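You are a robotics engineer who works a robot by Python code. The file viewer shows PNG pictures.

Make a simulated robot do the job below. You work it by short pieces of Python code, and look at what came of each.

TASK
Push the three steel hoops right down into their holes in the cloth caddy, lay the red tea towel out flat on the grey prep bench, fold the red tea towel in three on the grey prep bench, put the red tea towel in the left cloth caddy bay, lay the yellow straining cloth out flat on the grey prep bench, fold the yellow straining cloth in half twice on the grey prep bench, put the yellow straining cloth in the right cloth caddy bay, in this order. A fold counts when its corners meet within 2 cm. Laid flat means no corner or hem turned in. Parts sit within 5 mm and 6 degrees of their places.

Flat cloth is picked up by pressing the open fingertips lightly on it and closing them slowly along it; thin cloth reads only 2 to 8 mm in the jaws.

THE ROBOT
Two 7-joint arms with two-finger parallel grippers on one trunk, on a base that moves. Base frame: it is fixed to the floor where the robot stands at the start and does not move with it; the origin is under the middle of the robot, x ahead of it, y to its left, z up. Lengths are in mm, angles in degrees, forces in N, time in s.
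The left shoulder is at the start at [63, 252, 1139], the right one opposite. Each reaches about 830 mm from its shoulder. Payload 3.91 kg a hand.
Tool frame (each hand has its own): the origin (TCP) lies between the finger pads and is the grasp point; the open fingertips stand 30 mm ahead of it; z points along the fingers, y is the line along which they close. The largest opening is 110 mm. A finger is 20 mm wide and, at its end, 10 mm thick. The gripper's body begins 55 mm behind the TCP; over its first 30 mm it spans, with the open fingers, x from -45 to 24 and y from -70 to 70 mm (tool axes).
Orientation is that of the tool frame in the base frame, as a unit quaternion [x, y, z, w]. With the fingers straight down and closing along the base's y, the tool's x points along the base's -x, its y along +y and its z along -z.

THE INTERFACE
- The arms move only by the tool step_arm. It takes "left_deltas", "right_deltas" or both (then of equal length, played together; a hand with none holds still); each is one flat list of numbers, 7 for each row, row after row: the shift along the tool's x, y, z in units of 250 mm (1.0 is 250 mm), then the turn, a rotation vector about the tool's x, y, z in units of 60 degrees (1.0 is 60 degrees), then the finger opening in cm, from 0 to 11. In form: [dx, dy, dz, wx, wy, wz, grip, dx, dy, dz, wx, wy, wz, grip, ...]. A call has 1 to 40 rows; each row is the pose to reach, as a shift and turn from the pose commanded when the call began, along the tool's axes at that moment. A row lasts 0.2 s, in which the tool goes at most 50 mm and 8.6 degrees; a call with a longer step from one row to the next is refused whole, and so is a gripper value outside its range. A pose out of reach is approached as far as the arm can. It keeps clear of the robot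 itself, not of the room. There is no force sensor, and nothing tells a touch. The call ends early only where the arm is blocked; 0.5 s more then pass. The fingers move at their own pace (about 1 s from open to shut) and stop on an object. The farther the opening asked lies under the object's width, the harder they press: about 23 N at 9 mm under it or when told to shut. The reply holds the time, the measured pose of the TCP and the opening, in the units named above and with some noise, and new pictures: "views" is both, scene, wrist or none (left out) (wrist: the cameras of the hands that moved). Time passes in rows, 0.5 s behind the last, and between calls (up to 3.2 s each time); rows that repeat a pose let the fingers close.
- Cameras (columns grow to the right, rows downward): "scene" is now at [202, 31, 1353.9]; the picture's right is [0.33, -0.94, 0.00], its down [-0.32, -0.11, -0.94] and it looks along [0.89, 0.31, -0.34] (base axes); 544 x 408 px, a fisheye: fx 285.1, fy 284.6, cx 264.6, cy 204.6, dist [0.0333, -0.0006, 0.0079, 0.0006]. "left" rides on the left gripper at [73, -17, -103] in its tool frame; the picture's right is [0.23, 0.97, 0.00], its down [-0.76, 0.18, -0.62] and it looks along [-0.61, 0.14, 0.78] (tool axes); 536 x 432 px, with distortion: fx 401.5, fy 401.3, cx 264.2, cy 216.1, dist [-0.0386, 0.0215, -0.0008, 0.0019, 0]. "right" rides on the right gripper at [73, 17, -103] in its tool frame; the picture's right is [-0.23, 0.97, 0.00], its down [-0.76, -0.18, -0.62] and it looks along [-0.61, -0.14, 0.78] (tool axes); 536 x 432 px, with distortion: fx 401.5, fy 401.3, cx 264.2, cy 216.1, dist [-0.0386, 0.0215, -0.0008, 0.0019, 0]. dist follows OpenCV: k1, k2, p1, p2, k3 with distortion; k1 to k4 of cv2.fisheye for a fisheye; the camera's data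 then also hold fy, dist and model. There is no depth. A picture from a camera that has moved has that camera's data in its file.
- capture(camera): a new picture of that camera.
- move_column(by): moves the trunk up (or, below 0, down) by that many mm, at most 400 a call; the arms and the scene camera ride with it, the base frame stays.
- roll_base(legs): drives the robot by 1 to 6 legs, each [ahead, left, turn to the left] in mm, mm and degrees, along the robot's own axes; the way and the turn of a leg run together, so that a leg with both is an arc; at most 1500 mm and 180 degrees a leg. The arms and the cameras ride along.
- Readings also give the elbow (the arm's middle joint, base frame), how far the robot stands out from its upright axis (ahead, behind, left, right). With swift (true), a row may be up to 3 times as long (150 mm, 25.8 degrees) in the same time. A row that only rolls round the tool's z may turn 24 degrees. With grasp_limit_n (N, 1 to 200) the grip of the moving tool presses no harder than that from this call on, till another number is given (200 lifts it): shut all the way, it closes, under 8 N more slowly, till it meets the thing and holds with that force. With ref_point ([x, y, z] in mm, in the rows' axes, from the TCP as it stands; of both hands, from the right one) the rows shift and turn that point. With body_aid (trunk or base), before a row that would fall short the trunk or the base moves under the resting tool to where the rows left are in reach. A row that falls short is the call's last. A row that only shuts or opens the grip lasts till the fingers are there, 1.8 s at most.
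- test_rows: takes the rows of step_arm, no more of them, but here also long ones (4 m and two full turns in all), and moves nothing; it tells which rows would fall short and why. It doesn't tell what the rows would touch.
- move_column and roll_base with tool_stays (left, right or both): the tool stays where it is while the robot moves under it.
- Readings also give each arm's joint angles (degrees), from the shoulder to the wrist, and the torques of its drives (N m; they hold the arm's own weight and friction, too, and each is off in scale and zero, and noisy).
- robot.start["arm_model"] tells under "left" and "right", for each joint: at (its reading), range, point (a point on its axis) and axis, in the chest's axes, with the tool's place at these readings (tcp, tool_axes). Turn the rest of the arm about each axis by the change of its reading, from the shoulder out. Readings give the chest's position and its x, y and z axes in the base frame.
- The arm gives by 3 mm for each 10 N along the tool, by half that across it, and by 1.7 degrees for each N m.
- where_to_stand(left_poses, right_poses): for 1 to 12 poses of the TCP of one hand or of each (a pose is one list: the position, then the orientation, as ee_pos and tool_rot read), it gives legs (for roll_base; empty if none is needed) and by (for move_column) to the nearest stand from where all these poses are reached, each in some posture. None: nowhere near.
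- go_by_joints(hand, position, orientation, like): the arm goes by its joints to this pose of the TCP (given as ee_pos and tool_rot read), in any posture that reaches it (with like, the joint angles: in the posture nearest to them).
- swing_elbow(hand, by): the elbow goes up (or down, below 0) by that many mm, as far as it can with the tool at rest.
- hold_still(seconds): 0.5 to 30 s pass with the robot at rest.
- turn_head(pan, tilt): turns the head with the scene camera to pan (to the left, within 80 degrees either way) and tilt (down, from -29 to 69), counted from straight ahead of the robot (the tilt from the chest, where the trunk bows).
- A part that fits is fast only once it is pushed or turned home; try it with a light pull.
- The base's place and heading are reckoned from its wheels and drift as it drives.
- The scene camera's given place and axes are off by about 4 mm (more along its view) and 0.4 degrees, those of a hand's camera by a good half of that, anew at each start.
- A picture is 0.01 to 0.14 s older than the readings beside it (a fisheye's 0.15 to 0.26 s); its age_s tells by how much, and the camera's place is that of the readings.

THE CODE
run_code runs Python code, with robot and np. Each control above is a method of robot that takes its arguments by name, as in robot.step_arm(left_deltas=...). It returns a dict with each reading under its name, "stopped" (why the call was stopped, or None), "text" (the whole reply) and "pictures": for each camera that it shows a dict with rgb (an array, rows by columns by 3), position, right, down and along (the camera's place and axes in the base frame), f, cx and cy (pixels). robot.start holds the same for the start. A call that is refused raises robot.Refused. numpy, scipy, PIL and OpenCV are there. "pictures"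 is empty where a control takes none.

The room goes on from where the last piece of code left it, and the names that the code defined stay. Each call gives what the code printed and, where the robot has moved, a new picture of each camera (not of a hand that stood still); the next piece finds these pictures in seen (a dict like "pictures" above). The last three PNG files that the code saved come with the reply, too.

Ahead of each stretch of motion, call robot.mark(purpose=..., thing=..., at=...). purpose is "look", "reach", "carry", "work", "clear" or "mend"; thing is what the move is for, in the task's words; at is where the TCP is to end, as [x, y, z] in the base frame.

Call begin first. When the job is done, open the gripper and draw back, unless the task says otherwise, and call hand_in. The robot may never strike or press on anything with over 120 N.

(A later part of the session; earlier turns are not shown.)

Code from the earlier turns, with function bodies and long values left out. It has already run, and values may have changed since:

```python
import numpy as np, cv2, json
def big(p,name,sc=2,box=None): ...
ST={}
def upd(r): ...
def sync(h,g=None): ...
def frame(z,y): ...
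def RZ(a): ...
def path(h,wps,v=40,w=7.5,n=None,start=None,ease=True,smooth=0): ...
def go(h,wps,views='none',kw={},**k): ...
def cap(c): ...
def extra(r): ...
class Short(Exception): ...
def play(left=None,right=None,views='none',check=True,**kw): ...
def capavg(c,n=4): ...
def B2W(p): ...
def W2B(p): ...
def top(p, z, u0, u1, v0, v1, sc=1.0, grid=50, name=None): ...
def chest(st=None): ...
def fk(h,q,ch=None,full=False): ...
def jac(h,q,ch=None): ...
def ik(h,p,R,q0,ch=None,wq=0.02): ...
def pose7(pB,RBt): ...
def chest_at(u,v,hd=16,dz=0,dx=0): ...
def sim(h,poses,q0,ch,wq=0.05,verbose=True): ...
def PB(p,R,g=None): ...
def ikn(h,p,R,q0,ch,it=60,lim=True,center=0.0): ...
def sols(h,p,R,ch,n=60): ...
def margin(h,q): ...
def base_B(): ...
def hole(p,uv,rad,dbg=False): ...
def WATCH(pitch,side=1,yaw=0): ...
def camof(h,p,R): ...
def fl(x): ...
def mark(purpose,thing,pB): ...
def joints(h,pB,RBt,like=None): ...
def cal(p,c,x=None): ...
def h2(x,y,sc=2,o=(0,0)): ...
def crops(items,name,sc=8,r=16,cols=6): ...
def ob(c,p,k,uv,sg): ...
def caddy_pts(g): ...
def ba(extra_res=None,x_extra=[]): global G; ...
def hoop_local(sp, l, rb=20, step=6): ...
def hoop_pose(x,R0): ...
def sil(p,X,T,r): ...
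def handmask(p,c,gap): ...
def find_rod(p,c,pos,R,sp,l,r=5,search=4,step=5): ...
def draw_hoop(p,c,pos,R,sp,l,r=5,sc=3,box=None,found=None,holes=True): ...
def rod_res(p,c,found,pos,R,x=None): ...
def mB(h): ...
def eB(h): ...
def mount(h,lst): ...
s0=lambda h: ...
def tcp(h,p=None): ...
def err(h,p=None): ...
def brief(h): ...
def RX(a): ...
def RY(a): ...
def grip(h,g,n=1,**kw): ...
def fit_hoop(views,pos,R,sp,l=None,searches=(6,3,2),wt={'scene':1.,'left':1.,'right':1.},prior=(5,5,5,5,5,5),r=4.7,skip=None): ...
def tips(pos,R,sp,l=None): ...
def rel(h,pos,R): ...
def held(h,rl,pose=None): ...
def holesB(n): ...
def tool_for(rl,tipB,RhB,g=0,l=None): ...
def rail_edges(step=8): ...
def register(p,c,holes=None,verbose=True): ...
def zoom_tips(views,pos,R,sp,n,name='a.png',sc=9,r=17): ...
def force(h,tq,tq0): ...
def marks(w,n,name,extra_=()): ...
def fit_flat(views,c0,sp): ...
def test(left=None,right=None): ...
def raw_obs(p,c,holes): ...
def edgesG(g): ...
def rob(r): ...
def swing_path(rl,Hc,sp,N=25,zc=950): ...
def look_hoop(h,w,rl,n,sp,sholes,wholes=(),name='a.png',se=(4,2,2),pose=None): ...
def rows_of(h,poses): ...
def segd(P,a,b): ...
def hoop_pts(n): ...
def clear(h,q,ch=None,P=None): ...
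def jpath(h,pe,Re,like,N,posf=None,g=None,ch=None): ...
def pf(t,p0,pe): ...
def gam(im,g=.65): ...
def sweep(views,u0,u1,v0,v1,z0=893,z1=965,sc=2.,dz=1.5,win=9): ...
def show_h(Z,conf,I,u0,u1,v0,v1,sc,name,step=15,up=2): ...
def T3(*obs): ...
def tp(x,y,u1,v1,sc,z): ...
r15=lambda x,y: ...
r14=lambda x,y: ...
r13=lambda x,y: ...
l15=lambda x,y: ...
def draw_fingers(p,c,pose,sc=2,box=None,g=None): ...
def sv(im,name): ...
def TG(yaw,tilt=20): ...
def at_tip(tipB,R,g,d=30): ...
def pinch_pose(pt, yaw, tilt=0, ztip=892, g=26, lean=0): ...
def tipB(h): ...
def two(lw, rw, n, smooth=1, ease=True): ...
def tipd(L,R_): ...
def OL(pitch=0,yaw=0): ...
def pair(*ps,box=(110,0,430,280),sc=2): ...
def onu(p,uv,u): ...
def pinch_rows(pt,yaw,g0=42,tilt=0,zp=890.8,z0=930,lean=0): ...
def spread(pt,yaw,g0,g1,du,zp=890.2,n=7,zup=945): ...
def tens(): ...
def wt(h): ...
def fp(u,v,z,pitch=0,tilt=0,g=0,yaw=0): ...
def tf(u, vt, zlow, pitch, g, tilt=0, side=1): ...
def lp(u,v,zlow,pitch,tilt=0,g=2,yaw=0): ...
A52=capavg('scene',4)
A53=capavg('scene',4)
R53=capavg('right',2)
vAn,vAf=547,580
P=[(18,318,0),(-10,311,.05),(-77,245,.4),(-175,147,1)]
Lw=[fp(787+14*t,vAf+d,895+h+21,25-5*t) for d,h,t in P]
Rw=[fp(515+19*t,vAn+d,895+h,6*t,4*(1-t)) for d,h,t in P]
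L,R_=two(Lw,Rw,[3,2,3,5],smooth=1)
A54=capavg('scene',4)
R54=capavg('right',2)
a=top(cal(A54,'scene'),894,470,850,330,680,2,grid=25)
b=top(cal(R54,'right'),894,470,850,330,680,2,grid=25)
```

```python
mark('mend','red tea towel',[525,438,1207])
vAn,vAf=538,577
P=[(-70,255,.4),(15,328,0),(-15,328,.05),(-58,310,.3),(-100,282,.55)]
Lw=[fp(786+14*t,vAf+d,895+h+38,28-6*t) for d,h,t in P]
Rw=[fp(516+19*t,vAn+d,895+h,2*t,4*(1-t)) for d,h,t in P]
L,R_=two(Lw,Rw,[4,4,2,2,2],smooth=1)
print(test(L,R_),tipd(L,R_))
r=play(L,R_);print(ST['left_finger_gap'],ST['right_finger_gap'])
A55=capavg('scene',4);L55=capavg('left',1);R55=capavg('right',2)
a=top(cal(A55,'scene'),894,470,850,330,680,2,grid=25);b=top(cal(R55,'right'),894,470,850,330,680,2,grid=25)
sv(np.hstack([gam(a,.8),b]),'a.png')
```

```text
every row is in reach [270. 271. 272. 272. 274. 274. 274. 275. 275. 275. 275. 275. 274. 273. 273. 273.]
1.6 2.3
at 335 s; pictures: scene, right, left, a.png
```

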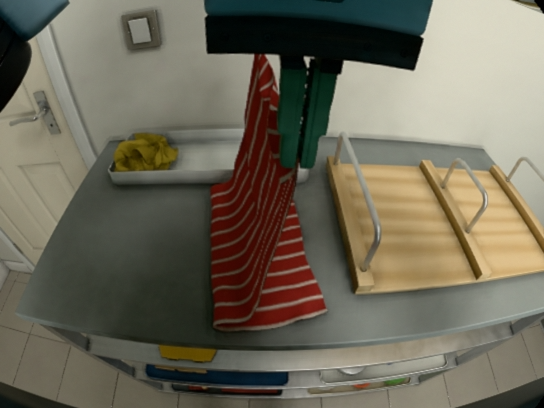

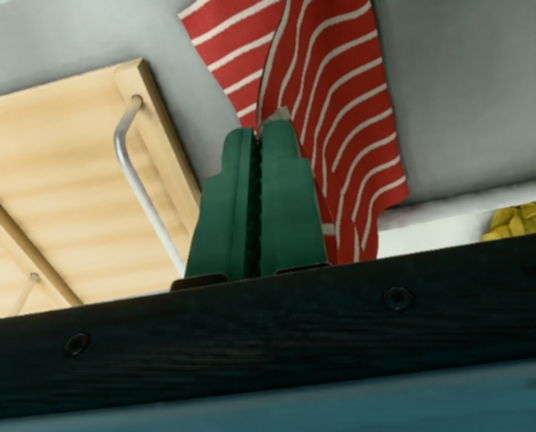

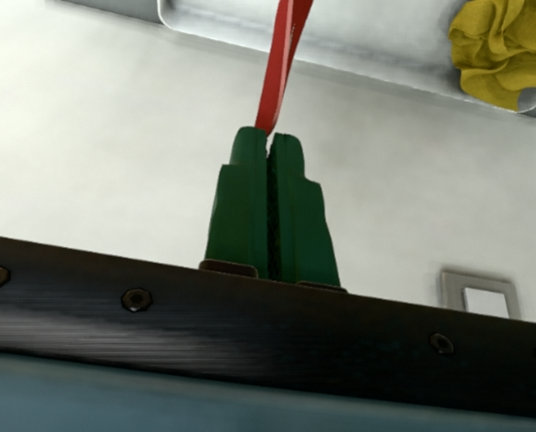

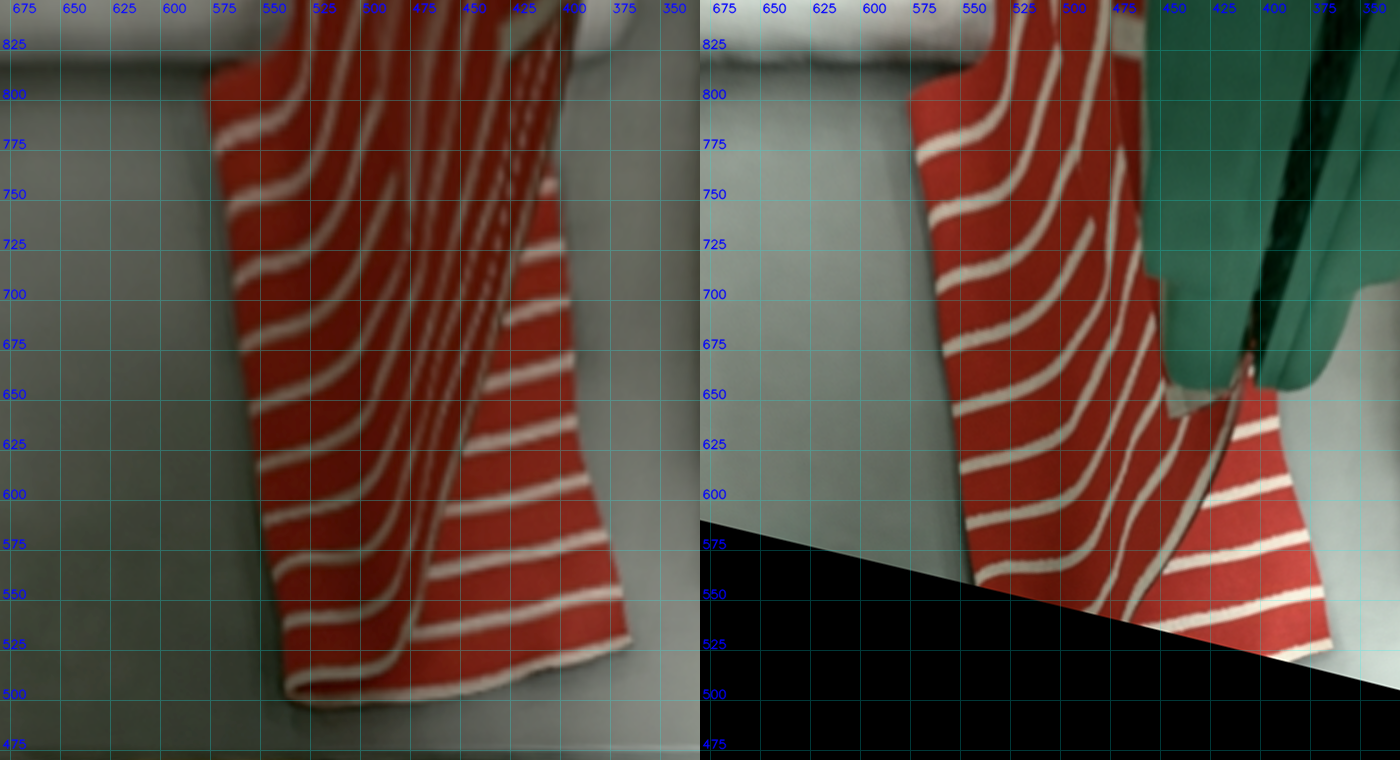

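```python
mark('work','red tea towel',[527,430,1034])
vBn,vBf=364,403
P=[(30,222,.85),(-8,160,1),(-24,134,1),(-5,142,1),(18,141,.9),(45,128,.75),(68,109,.6)]
Lw=[fp(783+20*t,vBf+d+(5 if d>40 else 0),895+h+36,21) for d,h,t in P]
Rw=[fp(513+24*t,vBn+d,895+h,3) for d,h,t in P]
L,R_=two(Lw,Rw,[3,3,2,2,1,1,2],smooth=1)
print(test(L,R_),tipd(L,R_))
r=play(L,R_);print(ST['left_finger_gap'],ST['right_finger_gap'])
A56=capavg('scene',4);L56=capavg('left',1);R56=capavg('right',2)
a=top(cal(A56,'scene'),894,470,850,300,650,2,grid=25);b=top(cal(R56,'right'),894,470,850,300,650,2,grid=25)
sv(np.hstack([gam(a,.8),b]),'a.png')
```

```text
every row is in reach [273. 272. 272. 272. 272. 271. 271. 271. 271. 271. 271. 272. 273. 273. 273. 274.]
1.6 2.3
at 341 s; pictures: scene, right, left, a.png
```

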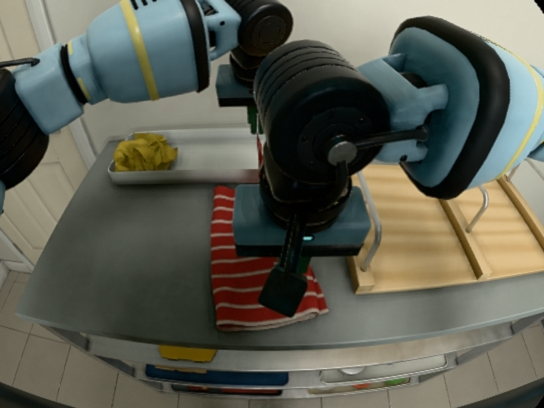

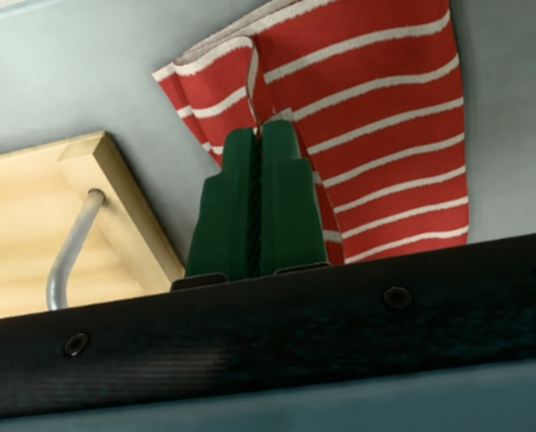

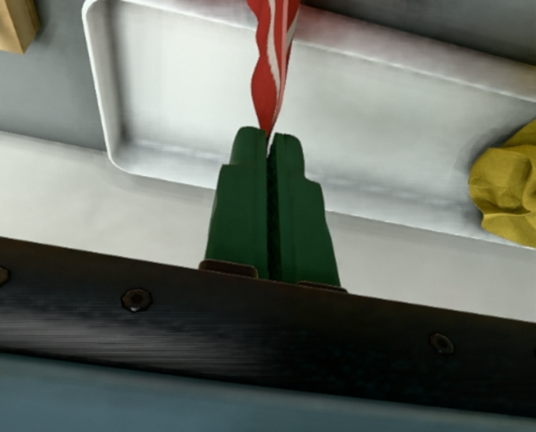

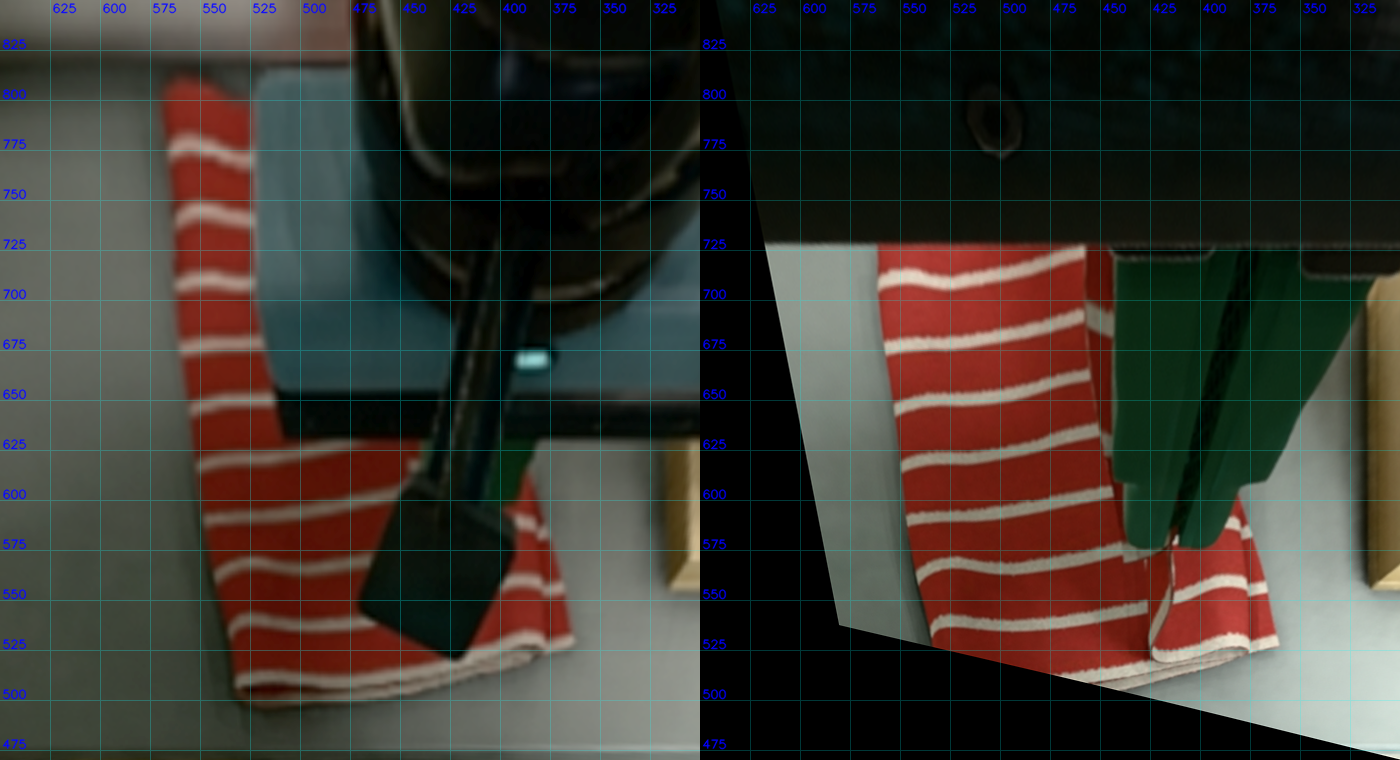

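```python
mark('work','red tea towel',[520,455,980])
vBn,vBf=362,396
P=[(20,128,.9),(-32,116,1),(-32,108,1),(10,108,.9),(48,96,.7),(72,74,.5),(92,52,.35)]
Lw=[fp(783+20*t,vBf+d,895+h+36,21-(12 if d>60 else 0),-(14 if d>60 else 0)) for d,h,t in P]
Rw=[fp(513+24*t,vBn+d,895+h,3) for d,h,t in P]
L,R_=two(Lw,Rw,[2,3,1,2,2,3,2],smooth=1)
print(test(L,R_),tipd(L,R_))
r=play(L,R_);print(ST['left_finger_gap'],ST['right_finger_gap'])
A57=capavg('scene',4);L57=capavg('left',1);R57=capavg('right',2)
a=top(cal(A57,'scene'),894,470,850,320,620,1.8,grid=25);b=top(cal(R57,'right'),894,470,850,320,620,1.8,grid=25);c=top(cal(L57,'left'),894,470,850,320,620,1.8,grid=25)
sv(np.hstack([gam(a,.8),b,c]),'a.png')
```

```text
every row is in reach [273. 272. 271. 271. 271. 271. 271. 271. 271. 271. 272. 272. 272. 272. 273. 273. 273.]
1.6 2.3
at 346 s; pictures: scene, right, left, a.png
```

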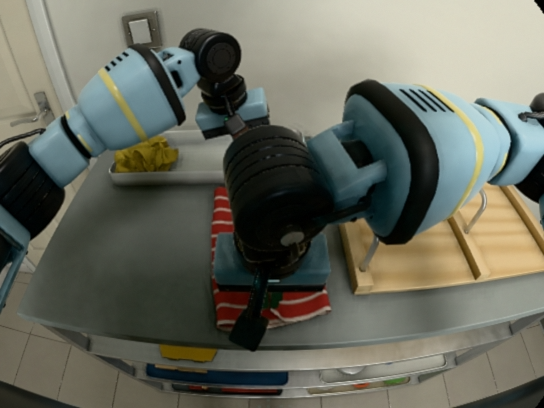

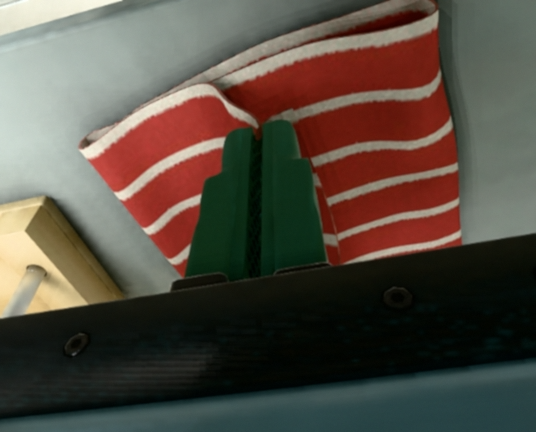

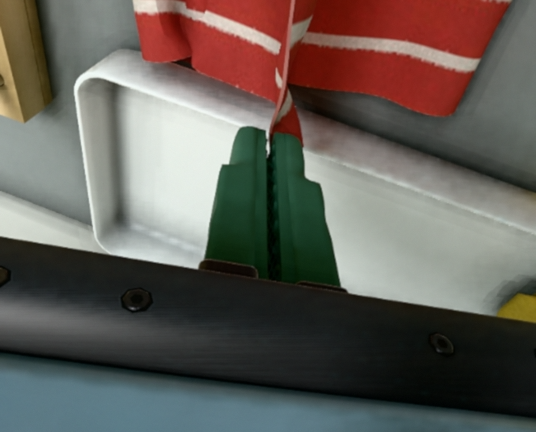

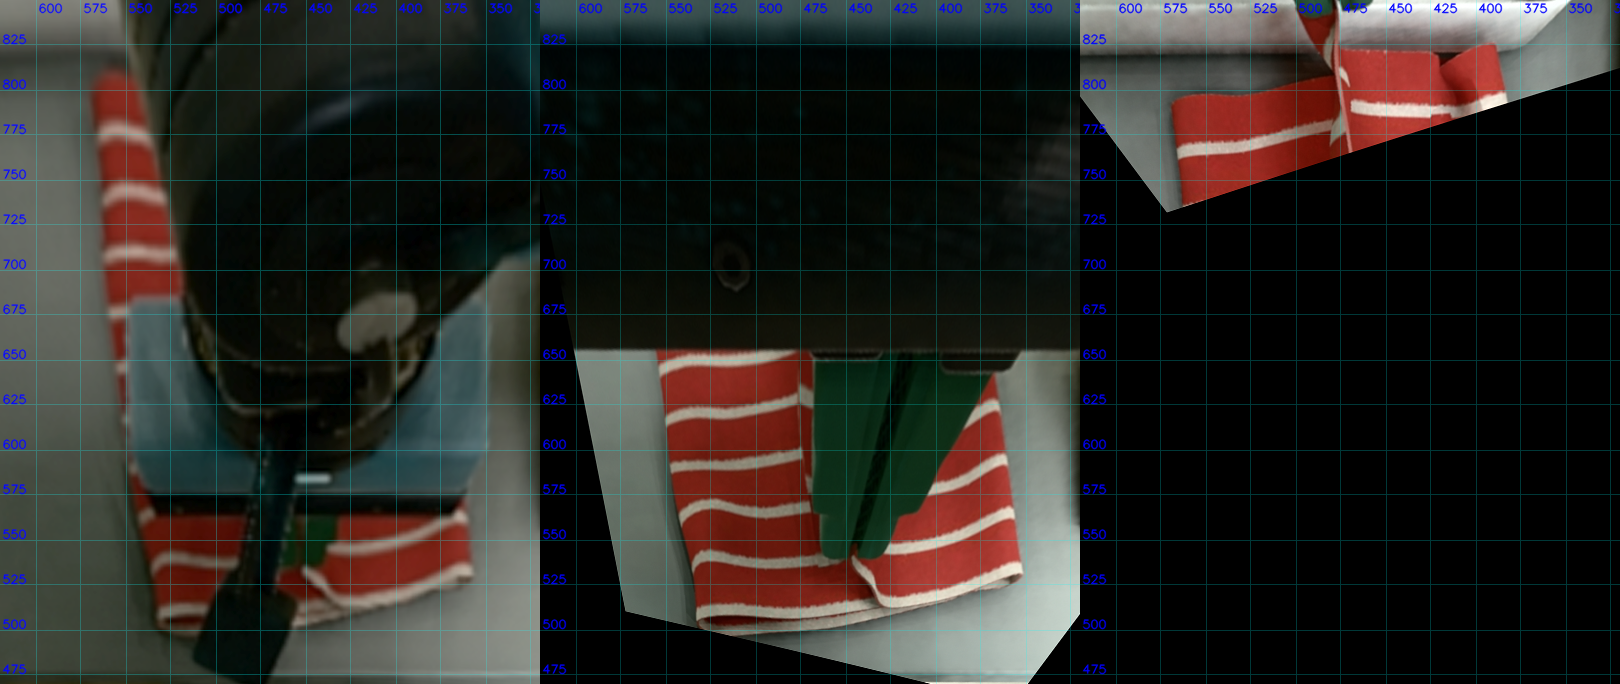

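```python
mark('work','red tea towel',[512,484,928])
L=[lp(787,515,955,8,-20,0),lp(784,540,928,7,-27,0),lp(782,556,908,6,-30,0),lp(782,558,904,6,-30,0),lp(782,558,904,6,-30,0)]
R_=[lp(518,466,932,2,0,0),lp(515,477,915,1,0,0),lp(512,483,903,0,0,0),lp(512,484,899,0,0,0),lp(512,484,898,0,0,0)]
print(tipd(L,R_))
r=play(L,R_)
mark('clear','red tea towel',[512,510,975])
L=[tf(782,559+2*k,904+1.0*k,6,g,-30) for k,g in enumerate((8,16,24,30,32))]+[tf(782,578,912,6,32,-30),tf(782,596,925,6,32,-28),tf(775,612,955,6,32,-22),tf(765,630,985,6,32,-15)]
R_=[lp(512,484+g/2-1,898,0,0,g) for g in(8,16,25,34,42)]+[lp(512,505,899,0,0,44),lp(512,506,915,0,0,44),lp(514,500,950,3,0,44),lp(516,490,975,6,0,44)]
print(test(L,R_))
r=play(L,R_)
A58=capavg('scene',4);L58=capavg('left',2);R58=capavg('right',2)
a=top(cal(A58,'scene'),898,470,850,320,620,1.8,grid=25);b=top(cal(R58,'right'),898,470,850,320,620,1.8,grid=25);c=top(cal(L58,'left'),898,470,850,320,620,1.8,grid=25)
sv(np.hstack([gam(a,.8),b,c]),'a.png')
```

```text
[275. 277. 280. 280. 280.]
every row is in reach
at 350 s; pictures: scene, right, left, a.png
```

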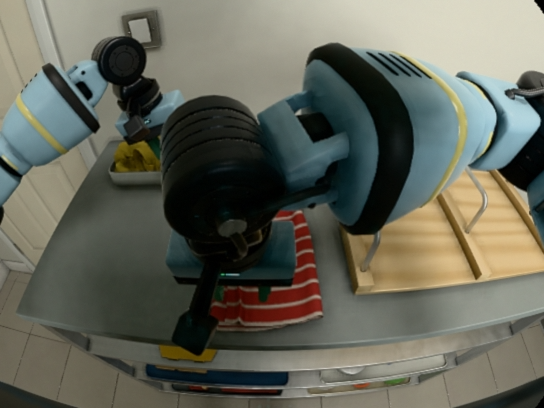

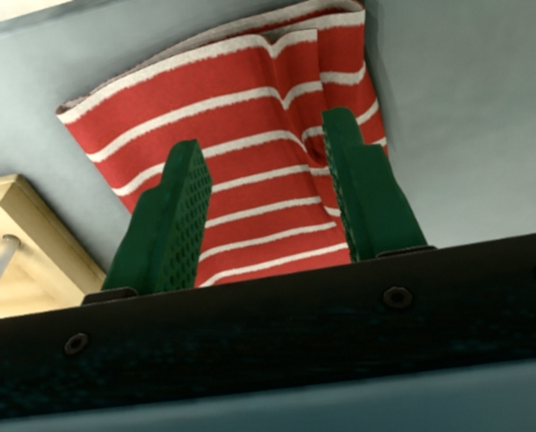

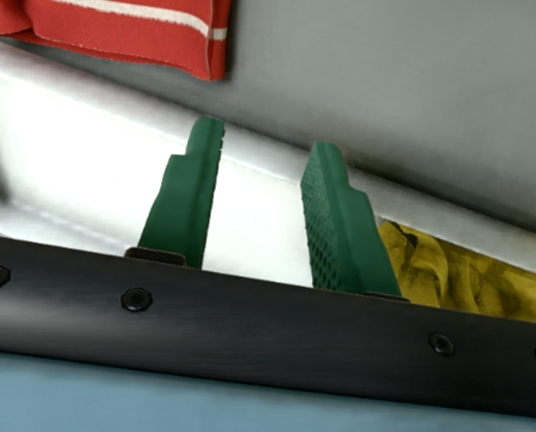

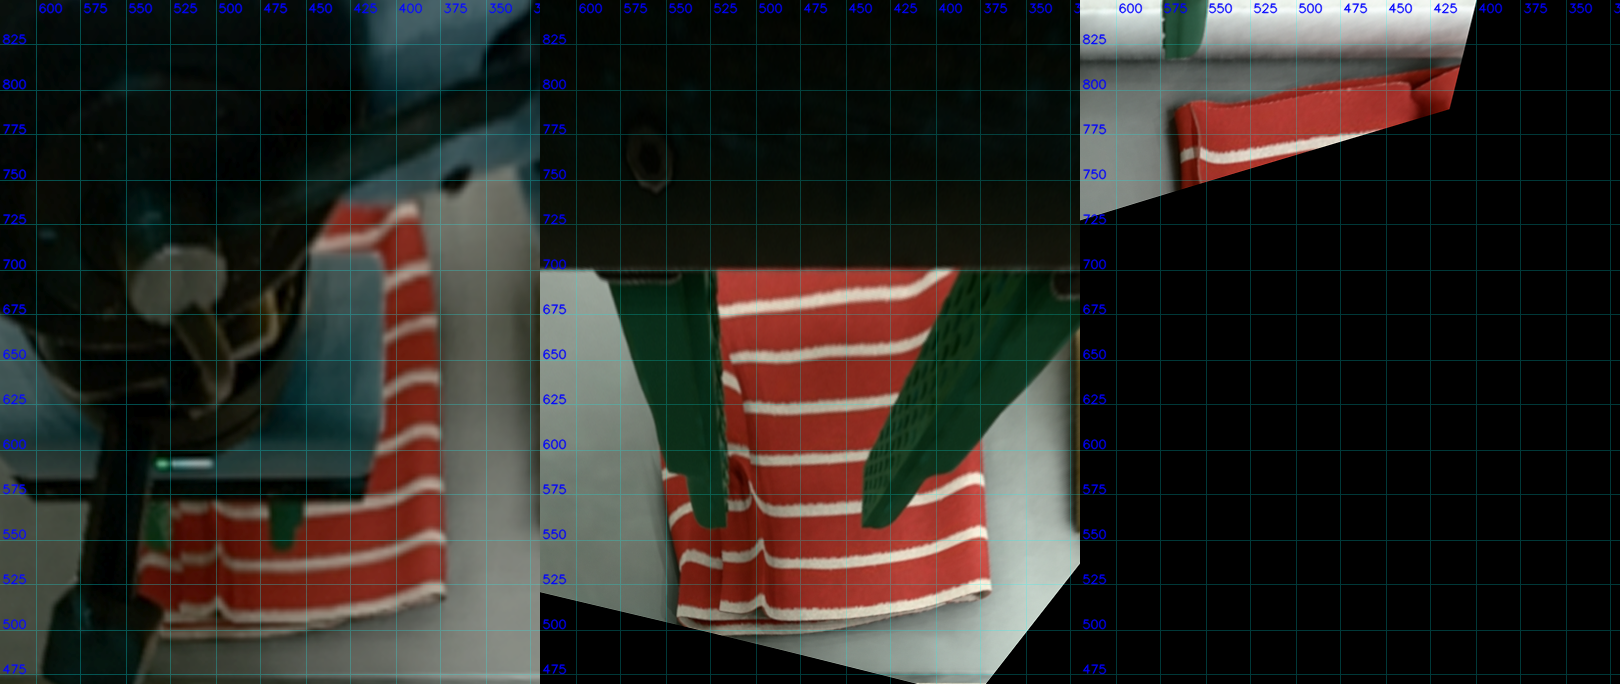

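```python
R=capavg('right',6);A=capavg('scene',8)
big(gam(R['rgb'],.8),'a.png',6,(200,0,410,180))
a=top(cal(A,'scene'),898,485,600,460,560,6,grid=10);b=top(cal(R,'right'),898,485,600,460,560,6,grid=10)
sv(np.hstack([gam(a,.7),gam(b,.8)]),'b.png');print(W2B(R['position']),W2B(A['position']))
```

```text
[ 431.74  508.7  1103.1 ] [ 353.08  457.5  1316.4 ]
at 350 s; pictures: a.png, b.png
```

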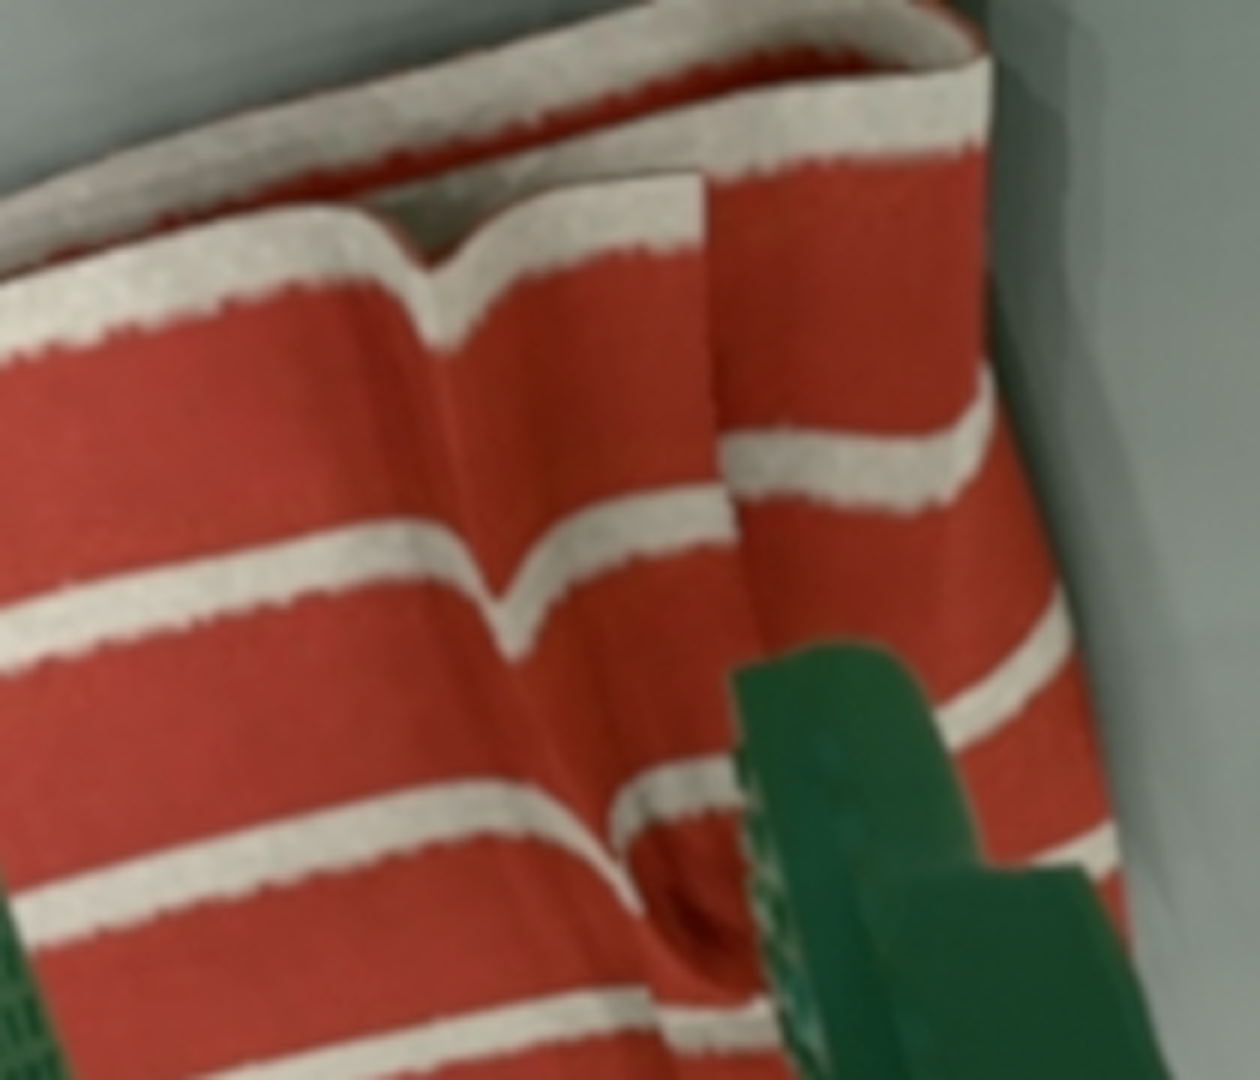

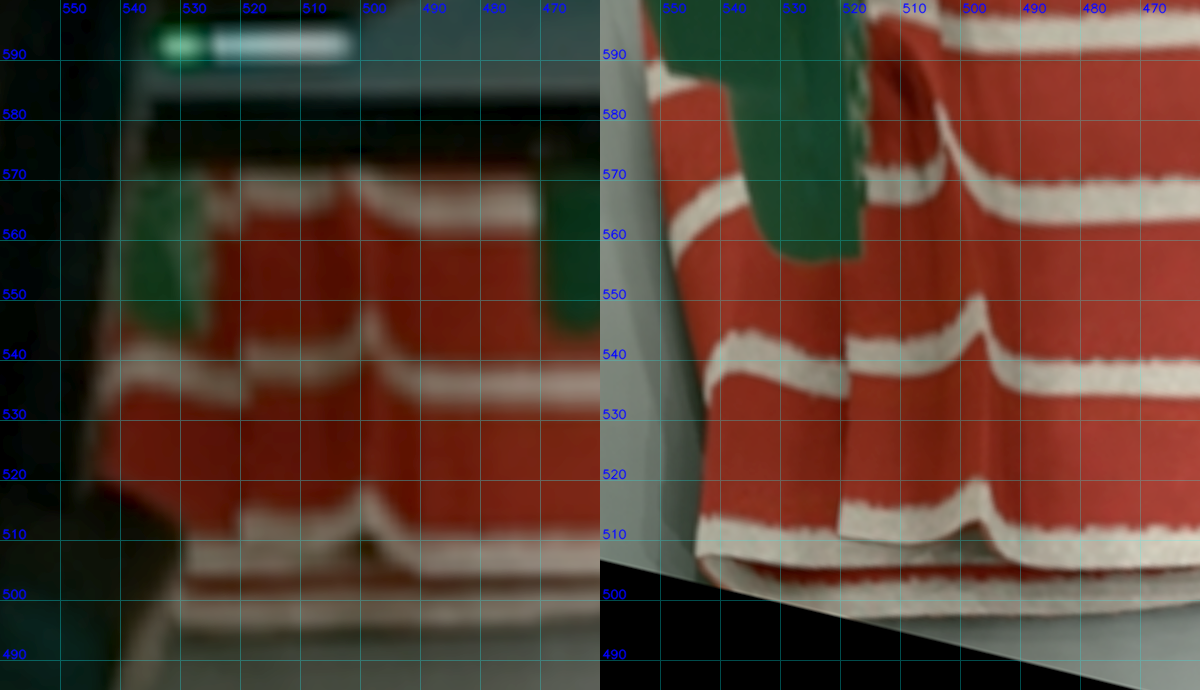

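```python
mark('work','red tea towel',[520,510,924])
R_=[lp(518,495,945,2,0,26),lp(519,497,920,0,0,20),lp(519,497,904,0,0,19),lp(519,497,896,0,0,19),lp(519,497,893.3,0,0,19),lp(519,497,893.2,0,0,19)]
R_+=[lp(519,497+(g-19)/2,893.3,0,0,g) for g in(24,29,34,39,44,46)]+[lp(519,510.5,900,0,0,46),lp(519,510,920,0,0,46),lp(519,500,950,3,0,46),lp(519,490,975,6,0,46)]
r=play(right=R_)
A59=capavg('scene',4);R59=capavg('right',3)
big(gam(R59['rgb'],.8),'a.png',3,(30,0,430,300))
a=top(cal(A59,'scene'),898,485,600,460,560,6,grid=10);b=top(cal(R59,'right'),898,485,600,460,560,6,grid=10)
sv(np.hstack([gam(a,.7),gam(b,.8)]),'b.png')
```

```text
at 354 s; pictures: scene, a.png, b.png
```

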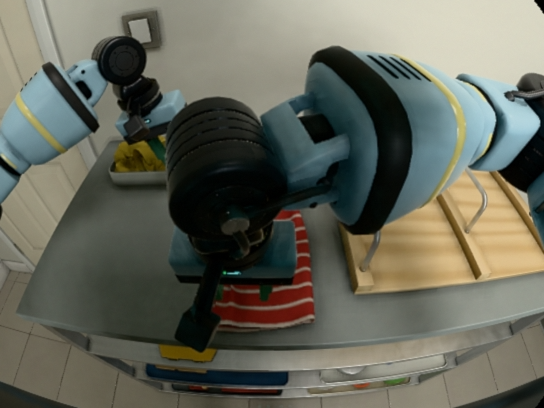

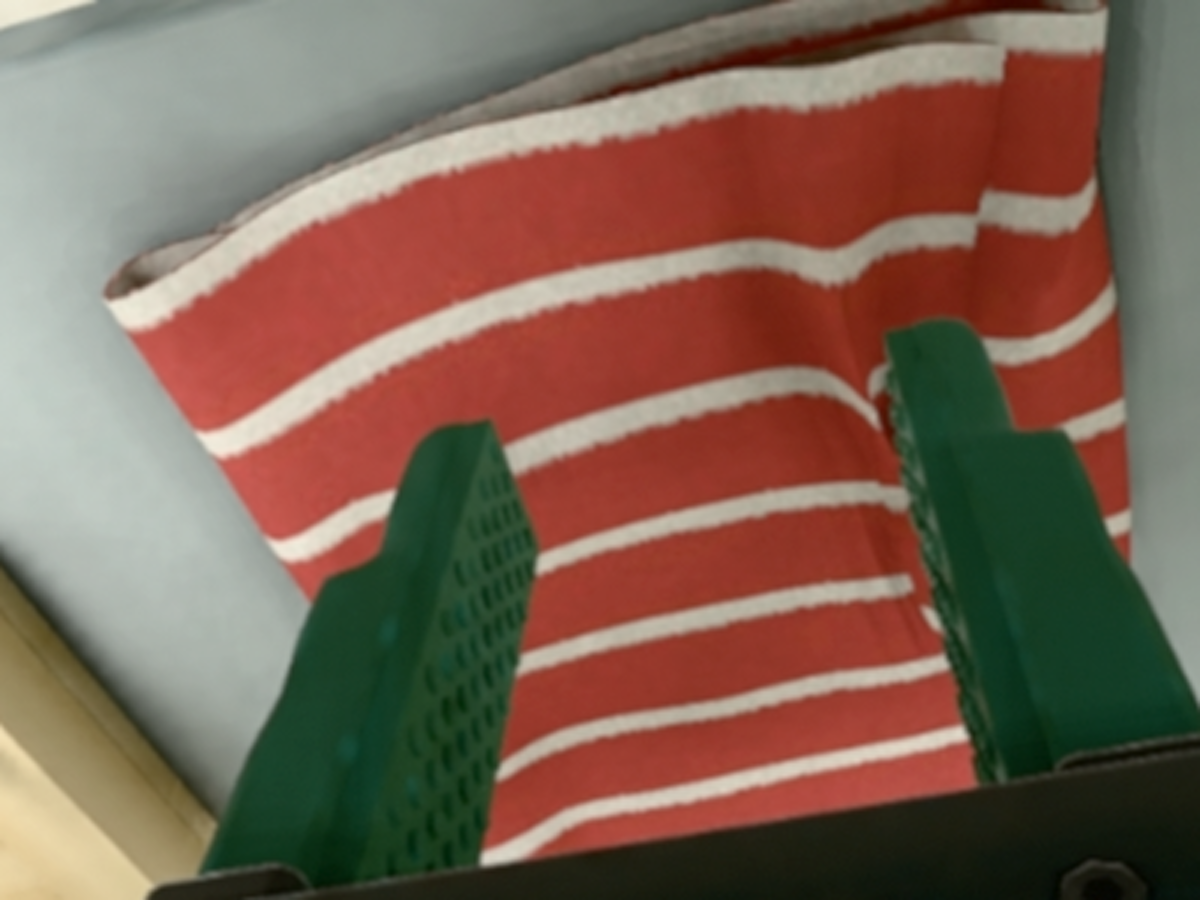

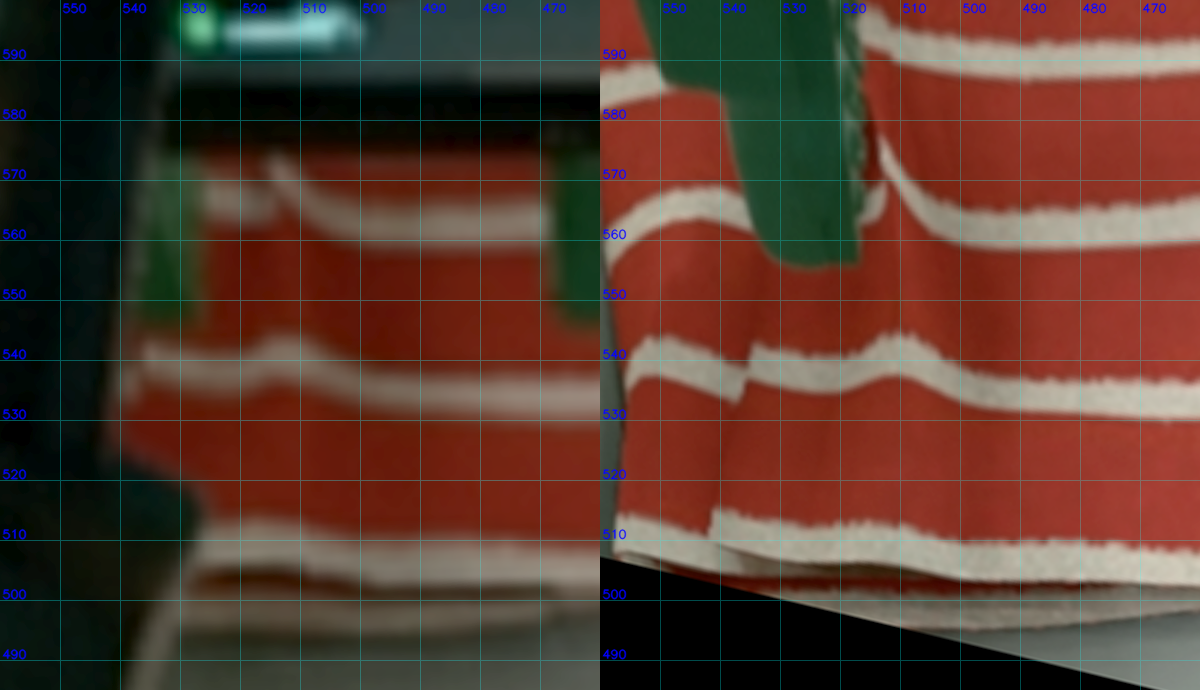

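```python
mark('clear','red tea towel',[700,385,1050])
L,R_=two([fp(740,650,1000,5,-6,42),fp(660,660,1010,0,0,42)],[fp(590,420,1005,3,0,44),fp(700,385,1025,0,0,44)],[3,3])
r=play(L,R_)
A60=capavg('scene',10);L60=capavg('left',3);R60=capavg('right',3)
a=top(cal(A60,'scene'),898,480,840,360,600,3,grid=20);b=top(cal(R60,'right'),898,480,840,360,600,3,grid=20)
sv(np.hstack([gam(a,.7),gam(b,.85)]),'b.png')
```

```text
at 356 s; pictures: scene, right, left, b.png
```

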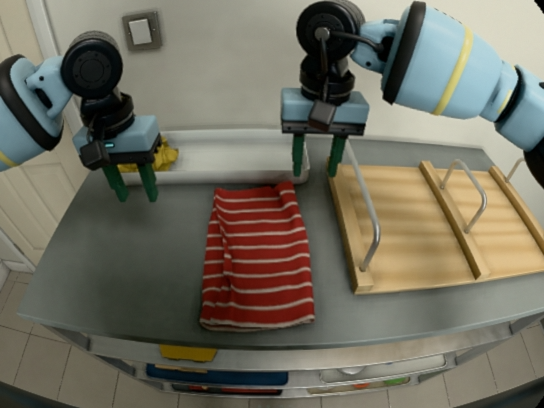

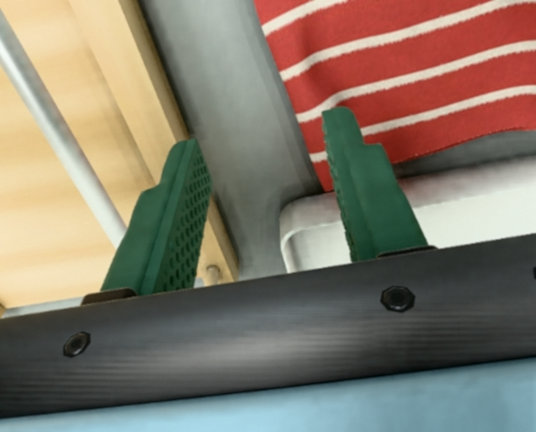

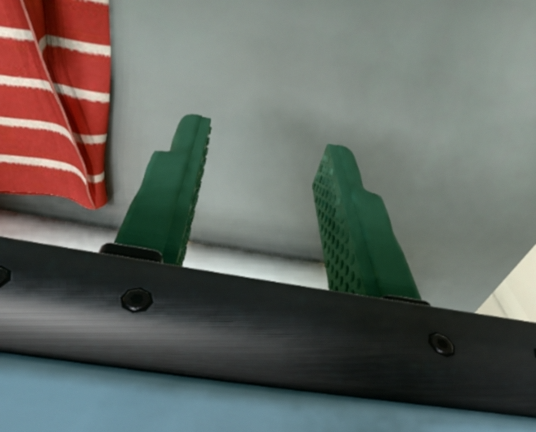

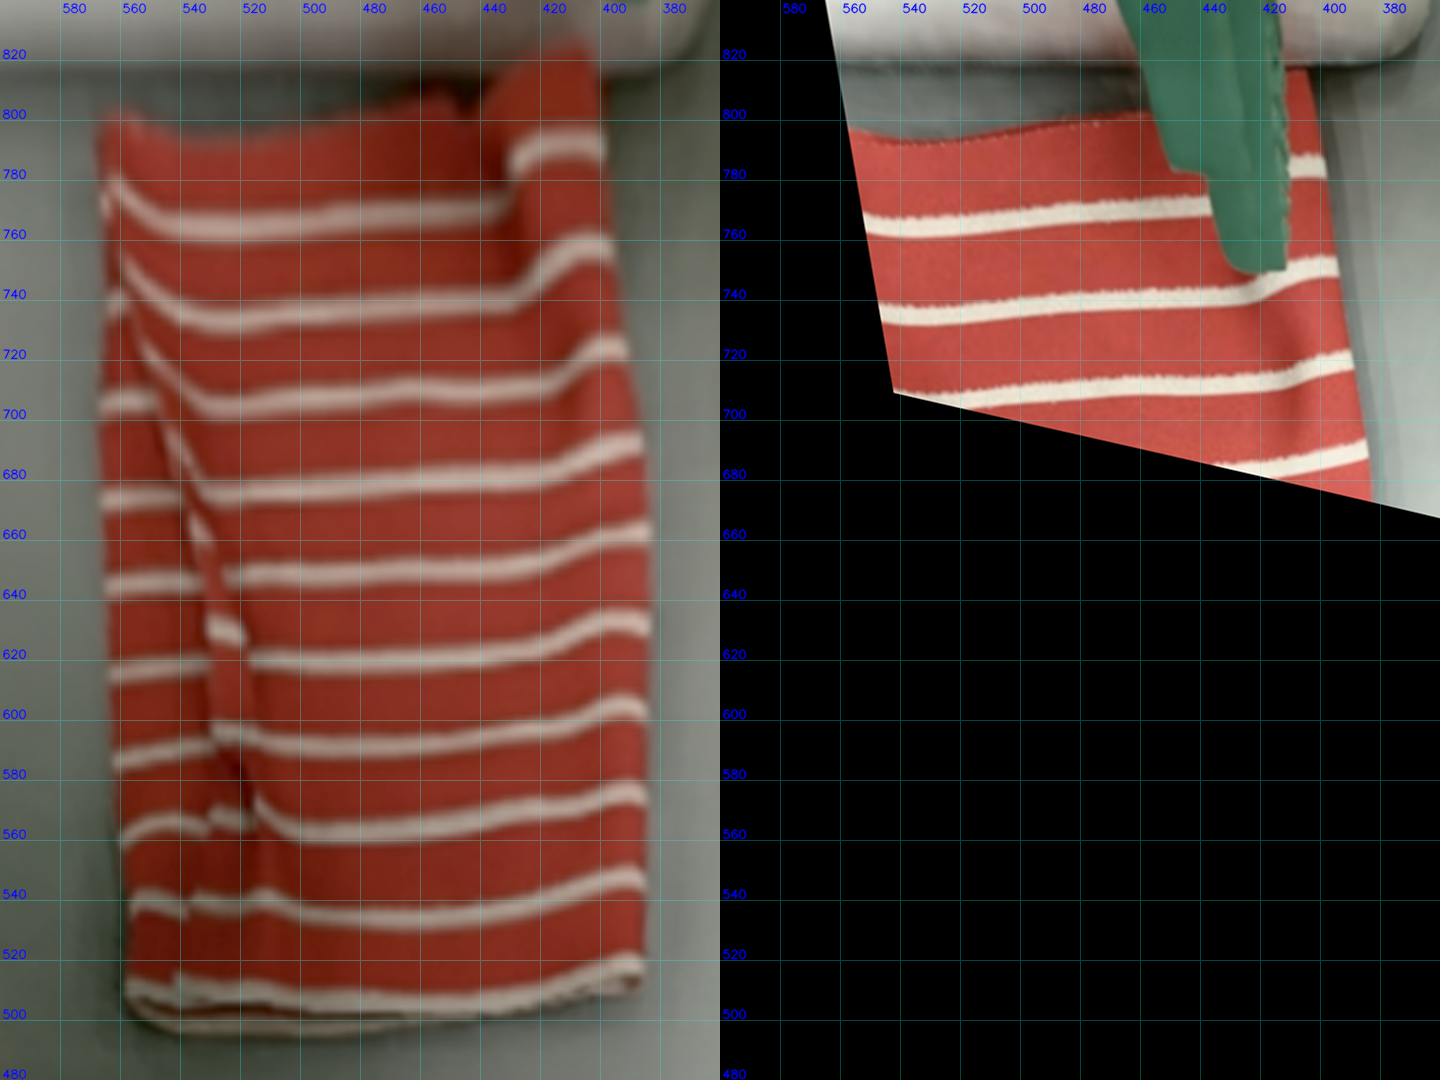

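```python
mark('reach','red tea towel',[550,515,931])
r=upd(robot.roll_base(legs=[[0,-125,0]],tool_stays='right'));print(extra(r),base_B())
sync('left');sync('right');print(tipB('left'),tipB('right'))
r=go('left',[lp(600,525,975,0,0,32),lp(552,517,935,0,0,28)],v=30,smooth=1)
A61=capavg('scene',8);L61=capavg('left',4)
a=top(cal(A61,'scene'),898,485,620,470,580,5.5,grid=10);b=top(cal(L61,'left'),898,485,620,470,580,5.5,grid=10)
sv(np.hstack([gam(a,.7),gam(b,.75)]),'b.png');print(W2B(L61['position']),W2B(A61['position']))
top(cal(A61,'scene'),898,480,900,30,600,1.9,grid=25,name='a.png')
```

```text
[] (array([157.71, 337.4 ]), 16.0)
[ 659.64  536.32 1008.8 ] [ 699.16  387.39 1023.8 ]
[ 479.56  497.7  1070.7 ] [ 352.57  334.89 1320.  ]
at 361 s; pictures: scene, left, b.png, a.png
```

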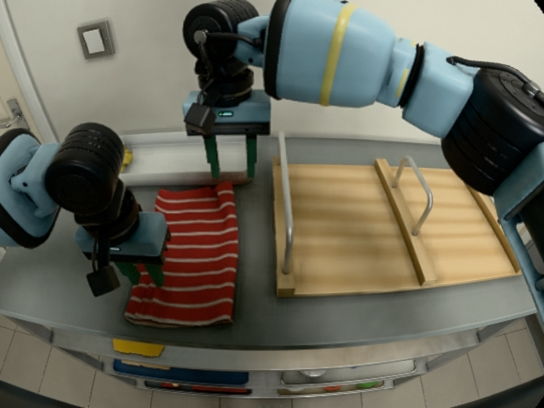

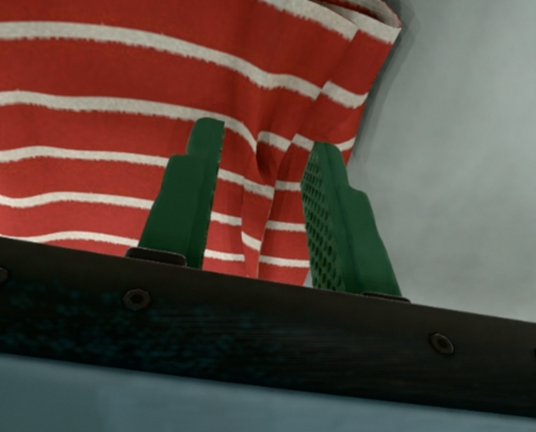

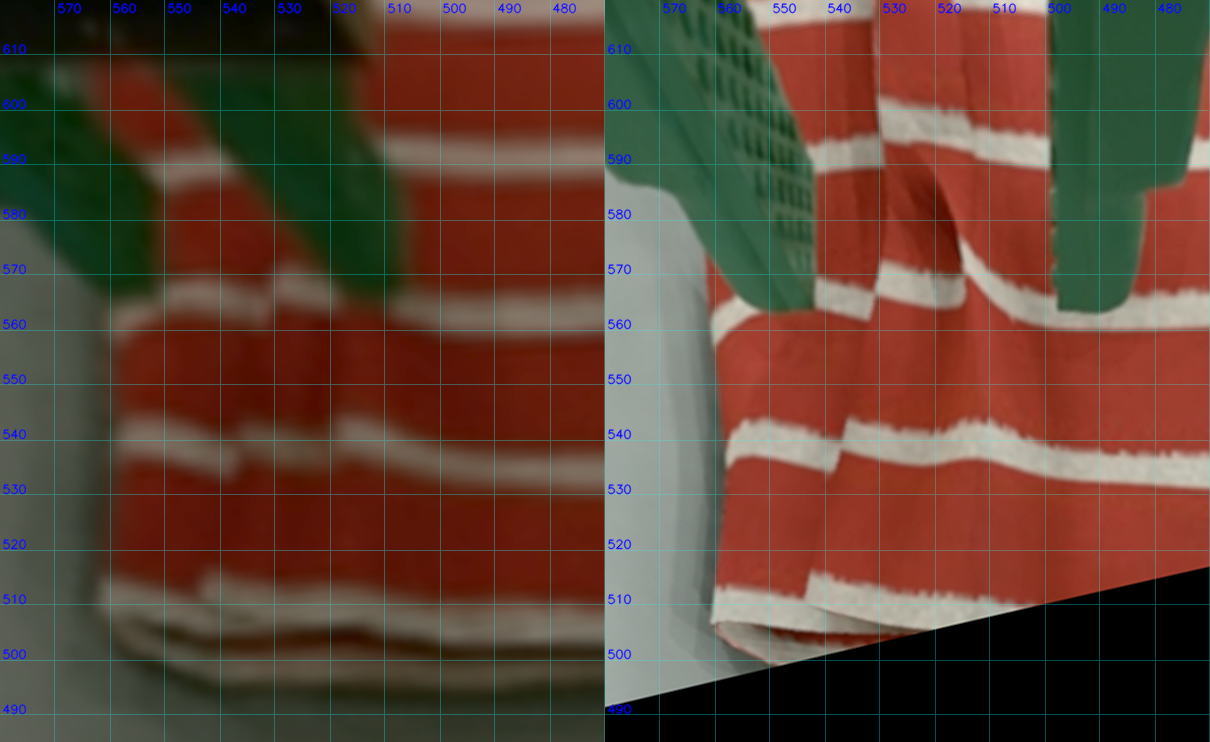

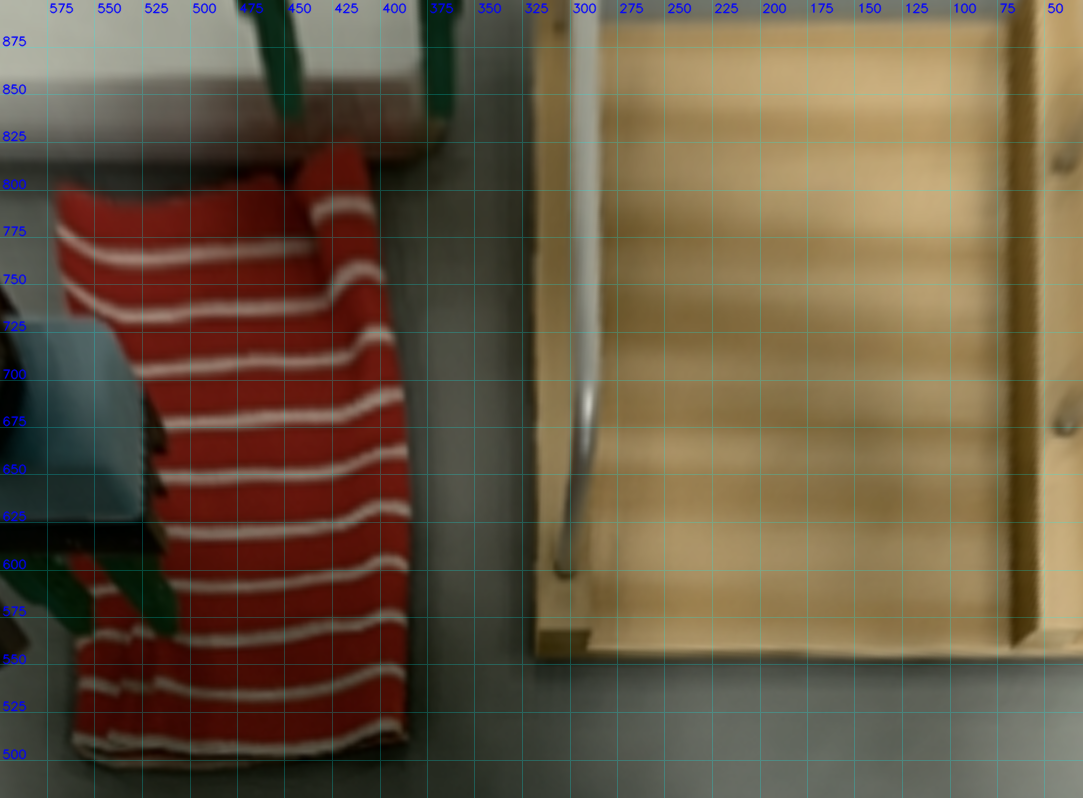

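```python
mark('work','red tea towel',[560,533,936])
L=[lp(560,515,z,0,0,27) for z in(920,907,901)]+[lp(560,515,900.8,0,0,g) for g in(14,1.5,1.5)]
L+=[lp(560,518,904,0,0,1.5),lp(560,524,906,0,0,1.5),lp(560,530,906,0,0,1.5),lp(560,533,906,0,0,1.5)]
r=play(L);print(ST['left_finger_gap'])
A62=capavg('scene',8);L62=capavg('left',4)
a=top(cal(A62,'scene'),898,485,620,370,590,4,grid=10);b=top(cal(L62,'left'),898,485,620,470,590,4,grid=10)
sv(np.hstack([gam(a,.7),gam(b,.75)]),'b.png')
```

```text
2.3
at 364 s; pictures: scene, left, b.png
```

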